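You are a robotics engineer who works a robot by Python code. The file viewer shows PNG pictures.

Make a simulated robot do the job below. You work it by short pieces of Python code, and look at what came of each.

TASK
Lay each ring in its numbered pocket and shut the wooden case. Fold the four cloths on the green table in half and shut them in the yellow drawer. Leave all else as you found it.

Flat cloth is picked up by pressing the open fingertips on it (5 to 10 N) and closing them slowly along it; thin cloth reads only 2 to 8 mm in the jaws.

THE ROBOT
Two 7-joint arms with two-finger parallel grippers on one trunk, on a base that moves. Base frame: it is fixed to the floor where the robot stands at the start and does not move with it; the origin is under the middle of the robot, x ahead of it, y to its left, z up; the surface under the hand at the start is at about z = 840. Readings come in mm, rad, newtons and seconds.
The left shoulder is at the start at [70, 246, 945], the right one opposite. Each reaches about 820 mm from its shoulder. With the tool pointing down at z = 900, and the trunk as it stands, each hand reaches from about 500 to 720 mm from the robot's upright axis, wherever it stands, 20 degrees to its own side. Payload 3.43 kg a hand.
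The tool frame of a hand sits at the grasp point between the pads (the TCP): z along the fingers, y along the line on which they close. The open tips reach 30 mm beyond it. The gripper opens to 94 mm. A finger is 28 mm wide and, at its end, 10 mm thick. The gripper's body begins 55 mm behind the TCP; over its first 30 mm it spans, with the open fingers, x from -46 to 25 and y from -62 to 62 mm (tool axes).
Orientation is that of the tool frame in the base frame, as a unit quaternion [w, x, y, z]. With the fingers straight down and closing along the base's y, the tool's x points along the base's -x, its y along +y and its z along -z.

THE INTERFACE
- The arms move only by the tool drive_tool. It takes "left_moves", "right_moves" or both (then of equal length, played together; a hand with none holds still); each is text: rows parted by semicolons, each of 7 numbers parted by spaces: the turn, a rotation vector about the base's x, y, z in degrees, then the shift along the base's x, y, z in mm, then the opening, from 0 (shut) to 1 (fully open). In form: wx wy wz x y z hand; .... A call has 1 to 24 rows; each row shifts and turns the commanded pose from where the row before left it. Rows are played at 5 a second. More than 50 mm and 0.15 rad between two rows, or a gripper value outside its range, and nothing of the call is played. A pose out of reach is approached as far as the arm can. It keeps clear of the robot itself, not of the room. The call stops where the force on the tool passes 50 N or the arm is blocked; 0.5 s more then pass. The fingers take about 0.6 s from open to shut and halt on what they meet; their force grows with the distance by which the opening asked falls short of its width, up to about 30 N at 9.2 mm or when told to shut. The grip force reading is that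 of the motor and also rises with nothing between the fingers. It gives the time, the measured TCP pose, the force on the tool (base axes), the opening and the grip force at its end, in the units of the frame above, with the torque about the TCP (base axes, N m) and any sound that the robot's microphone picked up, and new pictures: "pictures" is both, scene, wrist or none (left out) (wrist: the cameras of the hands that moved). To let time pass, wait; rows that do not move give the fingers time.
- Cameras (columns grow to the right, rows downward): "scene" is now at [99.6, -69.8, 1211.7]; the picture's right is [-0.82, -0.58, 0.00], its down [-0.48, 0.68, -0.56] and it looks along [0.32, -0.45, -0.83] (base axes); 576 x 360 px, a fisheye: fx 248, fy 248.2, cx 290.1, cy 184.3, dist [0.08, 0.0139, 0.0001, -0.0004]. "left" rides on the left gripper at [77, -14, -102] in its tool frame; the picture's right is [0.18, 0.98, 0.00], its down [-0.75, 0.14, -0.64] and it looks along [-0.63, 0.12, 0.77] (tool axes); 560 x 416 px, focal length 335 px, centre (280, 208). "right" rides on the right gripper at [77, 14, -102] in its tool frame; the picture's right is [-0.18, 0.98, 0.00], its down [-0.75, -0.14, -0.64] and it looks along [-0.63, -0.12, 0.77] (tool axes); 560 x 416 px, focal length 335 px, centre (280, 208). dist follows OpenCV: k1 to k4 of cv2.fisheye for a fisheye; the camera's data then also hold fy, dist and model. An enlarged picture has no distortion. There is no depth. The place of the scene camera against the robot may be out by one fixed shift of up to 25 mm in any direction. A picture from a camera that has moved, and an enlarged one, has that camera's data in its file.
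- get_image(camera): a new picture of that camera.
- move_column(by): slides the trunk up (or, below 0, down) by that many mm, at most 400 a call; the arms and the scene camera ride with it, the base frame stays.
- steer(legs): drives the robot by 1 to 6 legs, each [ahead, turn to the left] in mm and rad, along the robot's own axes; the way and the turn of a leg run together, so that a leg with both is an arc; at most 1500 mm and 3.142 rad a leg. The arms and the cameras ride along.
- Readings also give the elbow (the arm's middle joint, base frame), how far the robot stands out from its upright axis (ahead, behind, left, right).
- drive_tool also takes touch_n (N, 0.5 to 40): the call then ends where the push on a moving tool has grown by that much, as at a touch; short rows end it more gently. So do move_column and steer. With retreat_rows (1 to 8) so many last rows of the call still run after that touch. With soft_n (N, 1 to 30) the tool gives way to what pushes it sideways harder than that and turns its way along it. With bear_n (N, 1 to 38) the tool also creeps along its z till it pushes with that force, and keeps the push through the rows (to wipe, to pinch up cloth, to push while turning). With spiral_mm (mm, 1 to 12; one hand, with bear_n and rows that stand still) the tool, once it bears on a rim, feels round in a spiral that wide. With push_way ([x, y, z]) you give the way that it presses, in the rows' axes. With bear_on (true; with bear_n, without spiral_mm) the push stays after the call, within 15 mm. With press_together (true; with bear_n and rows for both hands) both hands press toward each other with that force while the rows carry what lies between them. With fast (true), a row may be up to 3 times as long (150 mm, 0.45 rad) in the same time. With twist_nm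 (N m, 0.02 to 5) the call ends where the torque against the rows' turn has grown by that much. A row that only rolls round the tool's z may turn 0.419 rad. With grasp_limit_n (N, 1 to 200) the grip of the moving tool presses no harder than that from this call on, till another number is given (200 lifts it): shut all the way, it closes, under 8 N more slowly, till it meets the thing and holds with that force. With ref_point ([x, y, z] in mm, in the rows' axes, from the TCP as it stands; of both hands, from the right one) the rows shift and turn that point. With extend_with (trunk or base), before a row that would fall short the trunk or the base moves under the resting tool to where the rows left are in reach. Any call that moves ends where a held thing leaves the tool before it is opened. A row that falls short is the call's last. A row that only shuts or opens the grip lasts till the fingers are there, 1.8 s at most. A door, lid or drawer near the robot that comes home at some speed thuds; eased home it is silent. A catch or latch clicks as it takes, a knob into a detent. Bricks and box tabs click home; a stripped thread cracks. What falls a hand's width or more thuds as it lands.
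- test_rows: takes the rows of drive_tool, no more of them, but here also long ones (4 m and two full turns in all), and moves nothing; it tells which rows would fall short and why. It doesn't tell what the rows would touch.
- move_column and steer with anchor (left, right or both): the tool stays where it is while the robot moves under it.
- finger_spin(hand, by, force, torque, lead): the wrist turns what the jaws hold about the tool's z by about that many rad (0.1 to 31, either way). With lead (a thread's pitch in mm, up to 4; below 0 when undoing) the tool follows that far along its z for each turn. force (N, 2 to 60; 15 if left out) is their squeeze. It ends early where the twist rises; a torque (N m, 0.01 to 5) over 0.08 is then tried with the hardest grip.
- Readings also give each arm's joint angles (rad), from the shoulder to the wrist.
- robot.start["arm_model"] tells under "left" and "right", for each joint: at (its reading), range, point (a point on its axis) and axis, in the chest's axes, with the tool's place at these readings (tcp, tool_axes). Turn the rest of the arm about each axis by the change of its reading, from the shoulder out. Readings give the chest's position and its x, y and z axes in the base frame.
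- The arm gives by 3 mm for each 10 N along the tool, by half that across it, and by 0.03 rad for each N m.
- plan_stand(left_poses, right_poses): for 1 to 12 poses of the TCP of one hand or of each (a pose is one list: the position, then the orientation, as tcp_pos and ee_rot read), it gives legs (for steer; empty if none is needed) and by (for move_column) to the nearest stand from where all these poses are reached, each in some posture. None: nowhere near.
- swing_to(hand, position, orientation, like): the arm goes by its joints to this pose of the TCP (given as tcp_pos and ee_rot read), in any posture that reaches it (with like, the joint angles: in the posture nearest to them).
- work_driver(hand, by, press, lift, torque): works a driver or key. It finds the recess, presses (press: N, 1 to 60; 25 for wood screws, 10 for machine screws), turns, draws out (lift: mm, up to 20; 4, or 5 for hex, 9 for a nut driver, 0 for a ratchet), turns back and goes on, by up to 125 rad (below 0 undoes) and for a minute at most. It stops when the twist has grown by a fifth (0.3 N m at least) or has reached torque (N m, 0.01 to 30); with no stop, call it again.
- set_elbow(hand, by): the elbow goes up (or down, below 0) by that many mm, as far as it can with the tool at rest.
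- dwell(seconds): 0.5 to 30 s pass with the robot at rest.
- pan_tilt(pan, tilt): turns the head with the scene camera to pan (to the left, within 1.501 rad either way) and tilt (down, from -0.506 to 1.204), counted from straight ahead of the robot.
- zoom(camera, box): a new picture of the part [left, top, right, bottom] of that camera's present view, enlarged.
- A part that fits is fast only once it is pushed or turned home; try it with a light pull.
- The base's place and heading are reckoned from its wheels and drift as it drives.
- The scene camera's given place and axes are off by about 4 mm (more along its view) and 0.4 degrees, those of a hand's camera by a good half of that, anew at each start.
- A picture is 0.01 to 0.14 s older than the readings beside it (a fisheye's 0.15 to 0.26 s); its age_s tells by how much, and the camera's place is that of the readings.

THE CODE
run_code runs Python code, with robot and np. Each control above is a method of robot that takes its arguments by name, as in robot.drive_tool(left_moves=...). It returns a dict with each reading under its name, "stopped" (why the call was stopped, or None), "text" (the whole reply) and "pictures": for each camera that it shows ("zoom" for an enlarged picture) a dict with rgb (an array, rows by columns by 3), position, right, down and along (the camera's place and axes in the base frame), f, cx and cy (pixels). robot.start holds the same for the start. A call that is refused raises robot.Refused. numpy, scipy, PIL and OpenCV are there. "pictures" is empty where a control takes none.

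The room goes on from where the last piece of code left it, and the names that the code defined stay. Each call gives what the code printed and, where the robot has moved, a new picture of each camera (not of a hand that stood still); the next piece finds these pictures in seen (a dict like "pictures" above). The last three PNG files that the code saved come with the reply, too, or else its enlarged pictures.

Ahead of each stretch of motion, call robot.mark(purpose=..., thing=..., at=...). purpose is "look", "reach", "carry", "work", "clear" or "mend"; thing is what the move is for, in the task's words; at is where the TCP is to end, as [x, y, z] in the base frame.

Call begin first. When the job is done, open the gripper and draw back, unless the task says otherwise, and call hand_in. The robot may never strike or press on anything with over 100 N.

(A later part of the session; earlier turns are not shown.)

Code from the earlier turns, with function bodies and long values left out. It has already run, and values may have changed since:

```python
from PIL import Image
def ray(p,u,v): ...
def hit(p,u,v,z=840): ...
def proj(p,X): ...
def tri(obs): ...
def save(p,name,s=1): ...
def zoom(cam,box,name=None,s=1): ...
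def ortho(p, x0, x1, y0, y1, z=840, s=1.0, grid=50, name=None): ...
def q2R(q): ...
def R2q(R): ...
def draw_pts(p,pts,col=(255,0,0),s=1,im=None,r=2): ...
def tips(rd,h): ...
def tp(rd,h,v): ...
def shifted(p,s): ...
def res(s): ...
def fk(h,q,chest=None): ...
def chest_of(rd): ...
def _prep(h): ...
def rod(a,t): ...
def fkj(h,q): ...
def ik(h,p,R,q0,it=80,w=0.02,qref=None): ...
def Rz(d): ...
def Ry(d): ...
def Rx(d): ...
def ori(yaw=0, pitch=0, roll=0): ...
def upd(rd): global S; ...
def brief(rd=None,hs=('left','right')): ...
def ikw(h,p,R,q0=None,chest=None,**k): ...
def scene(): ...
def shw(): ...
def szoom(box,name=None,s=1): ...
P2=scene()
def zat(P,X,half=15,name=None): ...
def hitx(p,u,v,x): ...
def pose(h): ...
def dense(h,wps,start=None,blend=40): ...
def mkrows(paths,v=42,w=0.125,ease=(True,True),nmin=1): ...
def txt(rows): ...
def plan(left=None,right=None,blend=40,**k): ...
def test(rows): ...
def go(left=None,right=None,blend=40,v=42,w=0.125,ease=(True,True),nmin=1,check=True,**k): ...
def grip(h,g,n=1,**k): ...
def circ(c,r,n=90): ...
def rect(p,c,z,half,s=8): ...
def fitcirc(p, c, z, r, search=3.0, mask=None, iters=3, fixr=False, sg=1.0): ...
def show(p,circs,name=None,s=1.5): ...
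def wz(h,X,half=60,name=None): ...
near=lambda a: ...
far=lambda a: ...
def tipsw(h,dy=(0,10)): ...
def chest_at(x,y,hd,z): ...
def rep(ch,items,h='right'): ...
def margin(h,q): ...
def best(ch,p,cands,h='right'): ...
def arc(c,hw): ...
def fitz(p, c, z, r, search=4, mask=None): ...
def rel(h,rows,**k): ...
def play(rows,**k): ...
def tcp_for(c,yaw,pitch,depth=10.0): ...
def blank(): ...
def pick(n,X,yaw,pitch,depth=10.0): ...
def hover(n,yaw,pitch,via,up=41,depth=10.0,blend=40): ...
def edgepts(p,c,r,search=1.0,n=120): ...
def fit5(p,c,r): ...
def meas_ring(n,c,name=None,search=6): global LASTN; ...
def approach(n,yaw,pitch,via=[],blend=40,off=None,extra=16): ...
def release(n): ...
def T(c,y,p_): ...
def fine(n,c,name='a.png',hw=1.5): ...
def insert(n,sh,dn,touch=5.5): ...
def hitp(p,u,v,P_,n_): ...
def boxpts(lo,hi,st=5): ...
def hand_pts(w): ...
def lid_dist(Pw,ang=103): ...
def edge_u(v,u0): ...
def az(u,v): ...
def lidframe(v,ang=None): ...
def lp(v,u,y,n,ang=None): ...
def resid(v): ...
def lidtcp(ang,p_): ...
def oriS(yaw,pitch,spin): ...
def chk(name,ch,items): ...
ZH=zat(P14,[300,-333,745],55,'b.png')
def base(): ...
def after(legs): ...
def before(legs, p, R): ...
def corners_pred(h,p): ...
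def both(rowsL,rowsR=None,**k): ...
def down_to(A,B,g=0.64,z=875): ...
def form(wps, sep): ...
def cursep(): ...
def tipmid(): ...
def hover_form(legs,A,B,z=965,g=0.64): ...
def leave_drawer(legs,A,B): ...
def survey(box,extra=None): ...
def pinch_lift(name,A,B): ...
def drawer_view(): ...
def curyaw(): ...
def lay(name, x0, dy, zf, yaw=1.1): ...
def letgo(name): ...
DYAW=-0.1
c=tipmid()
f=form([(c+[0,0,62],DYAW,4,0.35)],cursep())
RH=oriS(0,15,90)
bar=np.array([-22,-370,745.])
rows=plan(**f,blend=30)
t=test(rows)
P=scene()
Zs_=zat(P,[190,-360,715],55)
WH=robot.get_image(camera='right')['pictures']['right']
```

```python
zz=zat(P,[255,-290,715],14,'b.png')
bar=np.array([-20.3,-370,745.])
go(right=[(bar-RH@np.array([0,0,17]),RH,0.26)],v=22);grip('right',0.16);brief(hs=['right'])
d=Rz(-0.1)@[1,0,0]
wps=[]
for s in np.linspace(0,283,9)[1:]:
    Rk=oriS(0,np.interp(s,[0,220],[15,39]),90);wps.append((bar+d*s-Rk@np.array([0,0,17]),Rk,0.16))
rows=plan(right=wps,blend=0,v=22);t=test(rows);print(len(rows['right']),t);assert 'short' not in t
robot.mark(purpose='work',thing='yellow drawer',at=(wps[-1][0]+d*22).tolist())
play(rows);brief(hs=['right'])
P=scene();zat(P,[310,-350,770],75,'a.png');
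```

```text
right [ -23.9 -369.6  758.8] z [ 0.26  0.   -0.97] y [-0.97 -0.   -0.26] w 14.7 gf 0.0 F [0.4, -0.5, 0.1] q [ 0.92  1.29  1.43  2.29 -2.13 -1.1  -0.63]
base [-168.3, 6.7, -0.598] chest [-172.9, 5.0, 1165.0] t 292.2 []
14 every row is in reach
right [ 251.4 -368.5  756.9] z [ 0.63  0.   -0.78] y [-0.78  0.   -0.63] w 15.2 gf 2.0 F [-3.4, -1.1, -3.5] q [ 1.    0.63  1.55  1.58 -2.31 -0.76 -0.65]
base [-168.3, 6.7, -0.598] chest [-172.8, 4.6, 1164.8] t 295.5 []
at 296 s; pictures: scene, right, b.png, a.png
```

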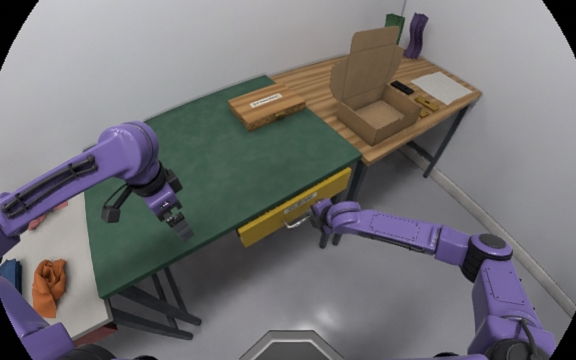

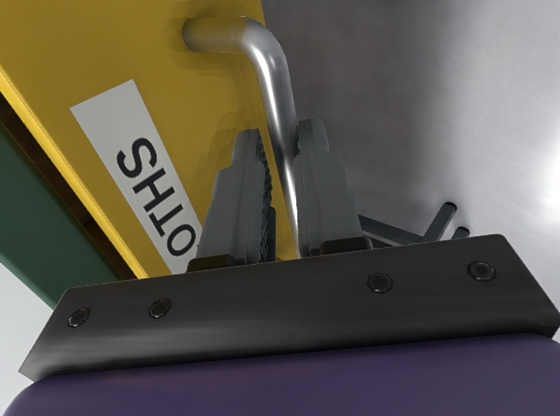

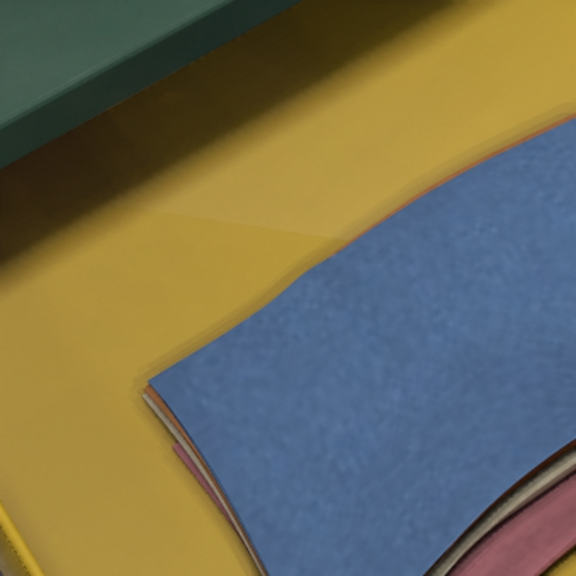

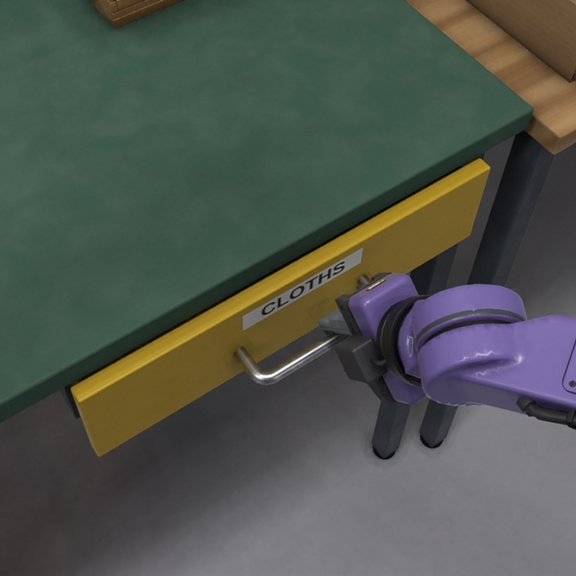

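```python
p0=pose('right')[0]
rel('right',[d*s for s in(5,5,5,4,3,3,2.5,2.5,2,2,2)],touch_n=8);brief(hs=['right']);print(pose('right')[0]-p0)
P=scene();ZE=zat(P,[310,-350,770],75,'a.png')
```

```text
STOPPED: stopped in row 10 (right hand): the force on the tool changed by as much as was asked; the commanded pose now lies on the row's line, as far along as the tool got
NOTE: ['heard: thud']
right [ 276.2 -369.5  757.7] z [ 0.62  0.   -0.78] y [-0.78 -0.   -0.62] w 16.0 gf 3.4 F [-4.3, -1.6, -3.7] q [ 1.02  0.55  1.55  1.48 -2.25 -0.76 -0.71]
base [-168.3, 6.7, -0.598] chest [-172.2, 4.1, 1164.7] t 298.0 [('heard', 'thud')]
[24.8 -1.   0.8]
at 298 s; pictures: scene, right, a.png
```

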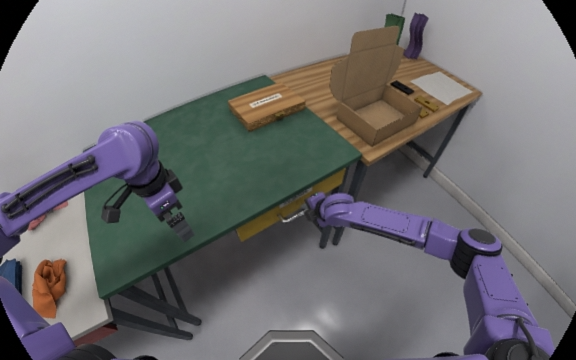

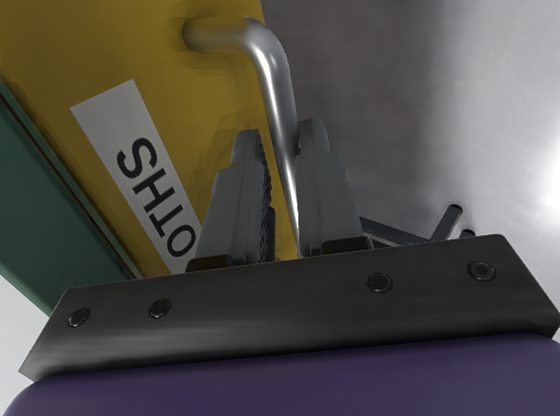

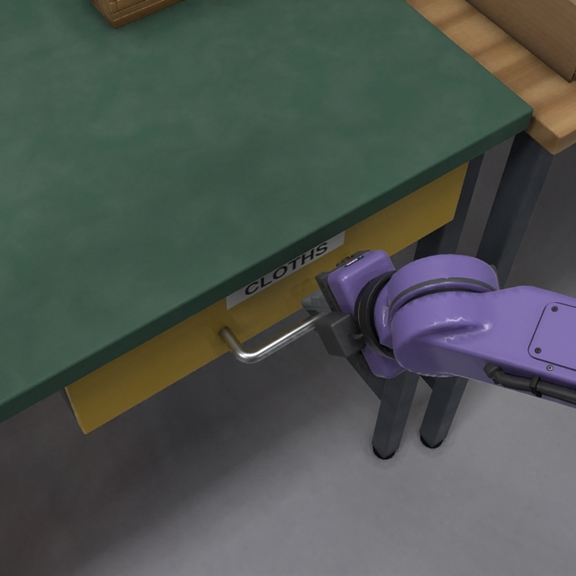

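```python
p,R=pose('right')
robot.mark(purpose='clear',thing='yellow drawer',at=[110,-450,900])
rel('right',[[-0.8,0,0,0.25]])
go(right=[(p-R@np.array([0,0,50]),R,0.27),([110,-450,900],oriS(-10,15,85),1.0)],blend=20);brief()
P=scene();save(P,'a.png',2.5)
Zf=zat(P,[310,-350,770],62);Zg=zat(P,[740,-460,870],45)
Image.fromarray(np.hstack([Zf['rgb'],Zg['rgb'],np.array(Image.fromarray(ZH['rgb']))])).save('b.png')
Image.fromarray(np.hstack([ortho(P,200,1050,-1300,700,z=836,s=0.42,grid=100),ortho(P2,200,1050,-1300,700,z=836,s=0.42,grid=100)])).save('c.png')
```

```text
left [ 298.1   -8.3 1031.3] z [ 0.  0. -1.] y [0.99 0.17 0.  ] w 94.2 gf 0.1 F [0.0, -0.5, -0.3] q [ 2.11  1.23  1.18  2.23 -0.76 -1.9   0.77]
right [ 109.3 -448.3  898. ] z [ 0.26 -0.05 -0.97] y [-0.93  0.25 -0.26] w 93.9 gf 0.1 F [0.5, -0.6, -0.1] q [ 1.33  1.09  1.59  2.03 -1.48 -1.45 -0.5 ]
base [-168.4, 6.7, -0.598] chest [-173.1, 4.8, 1166.9] t 301.6 []
at 302 s; pictures: scene, right, a.png, b.png, c.png
```

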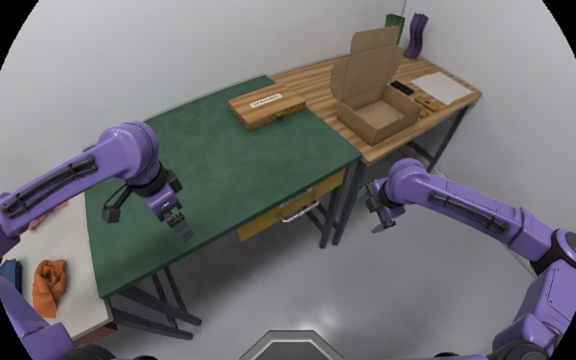

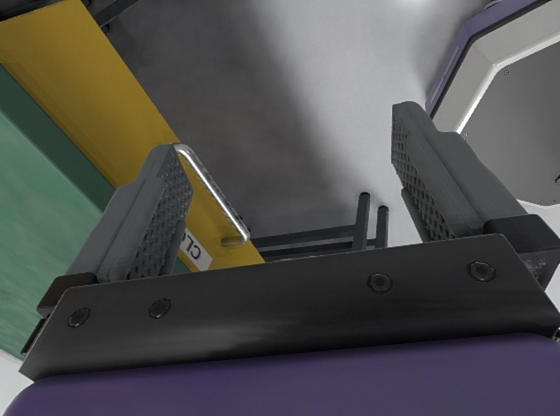

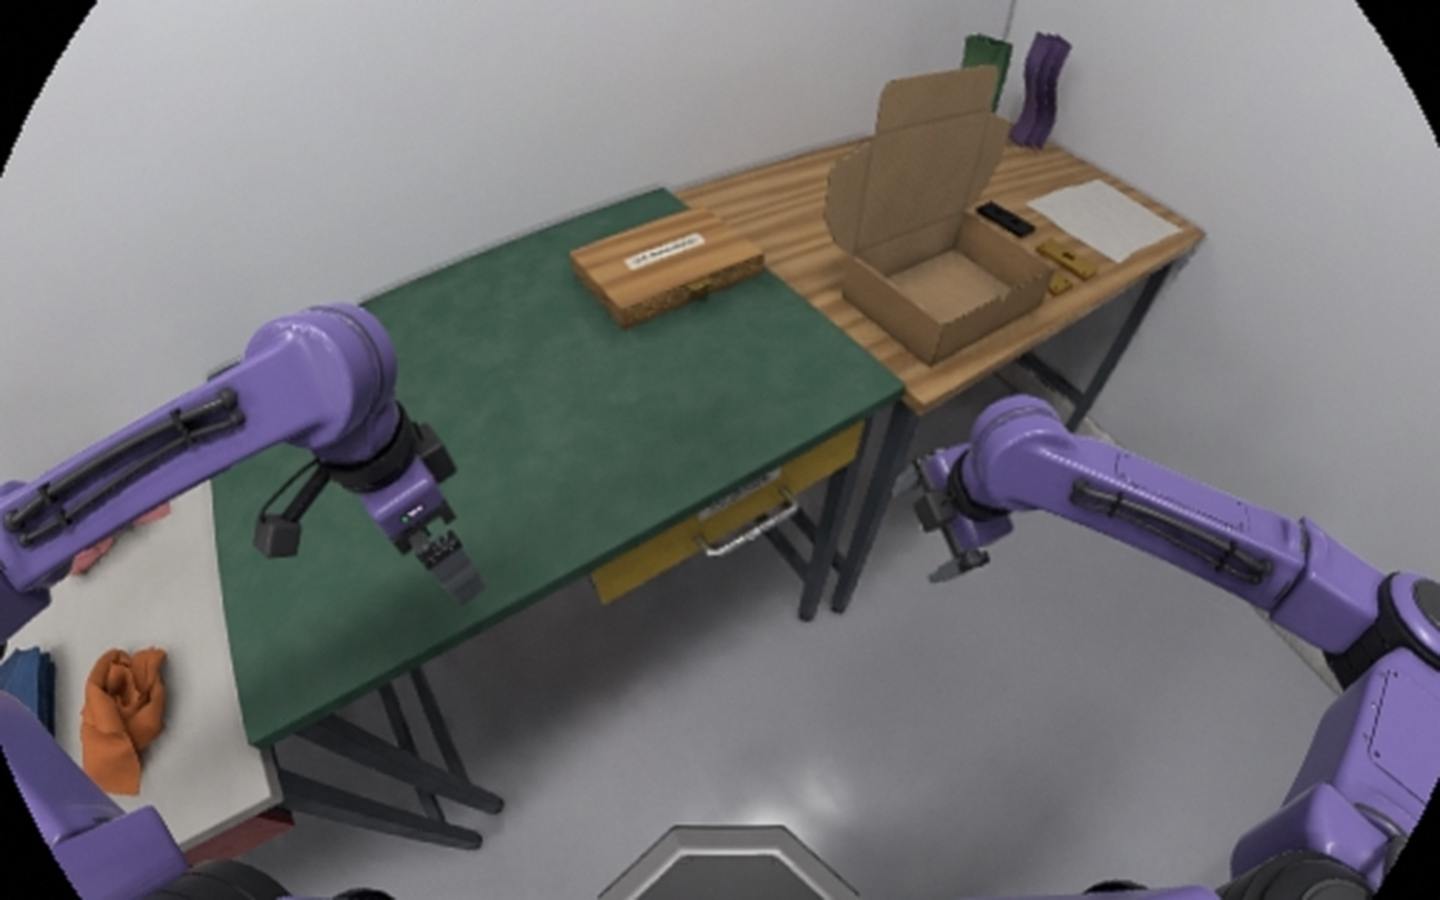

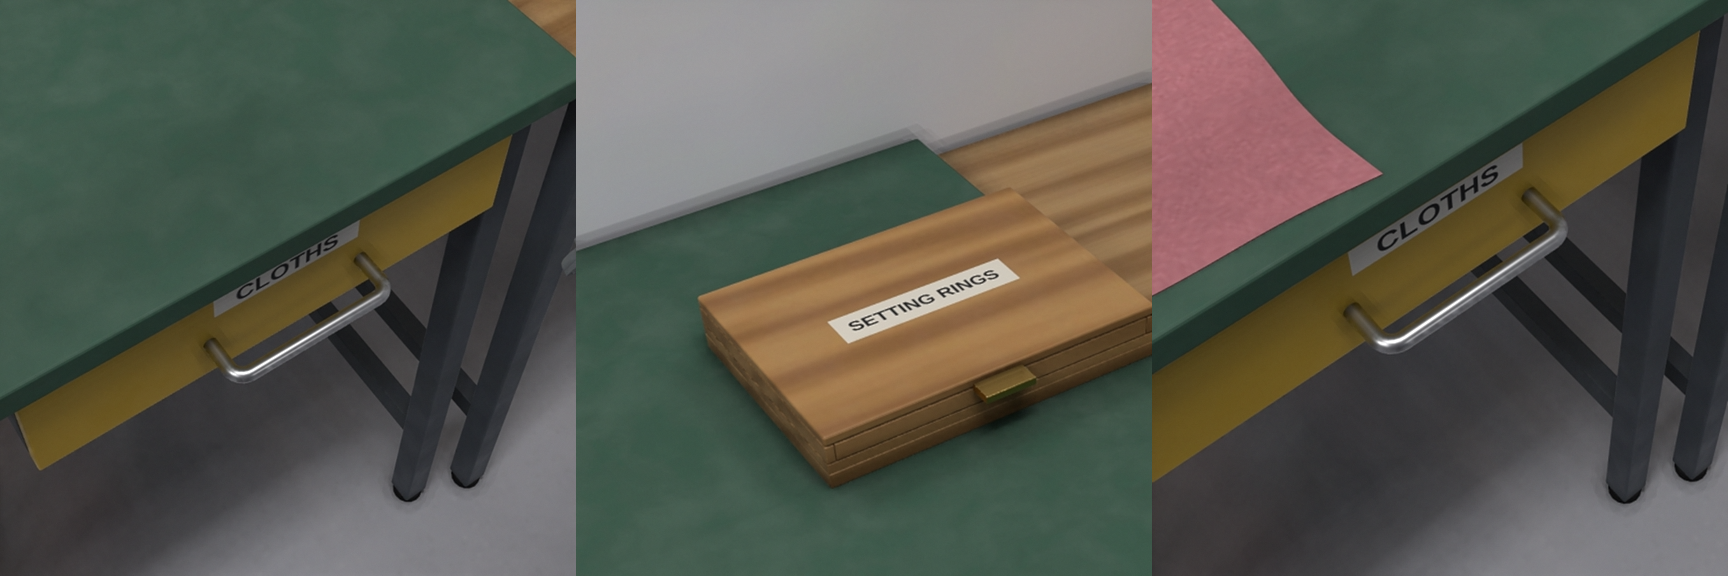

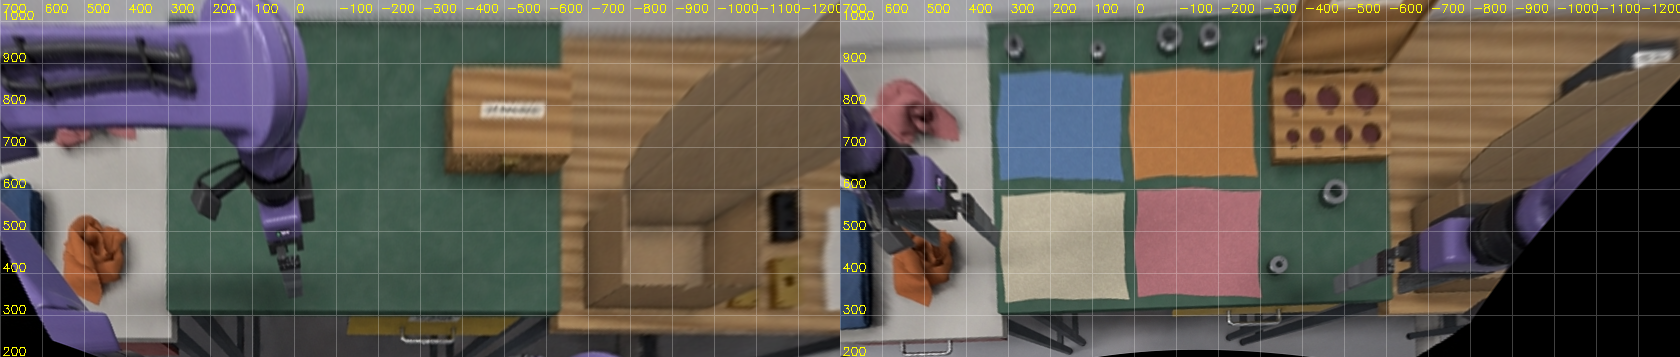

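```python
def off(Z,post,e1,e2):
    a=hit(Z,*e1,836);b=hit(Z,*e2,836);q=hit(Z,*post,742);n_=np.array([-(b-a)[1],(b-a)[0],0]);n_/=np.linalg.norm(n_);return float((q-a)@n_)
print('before',off(ZH,(201,313),(0,325),(540,0)),'now',off(Zf,(210,345),(0,393),(570,60)))
```

```text
before -2.2412940233757794 now -0.6530335182288973
at 302 s; pictures: none, as the robot has not moved
```

Request:
hand_in()

```text
Handed in.
```

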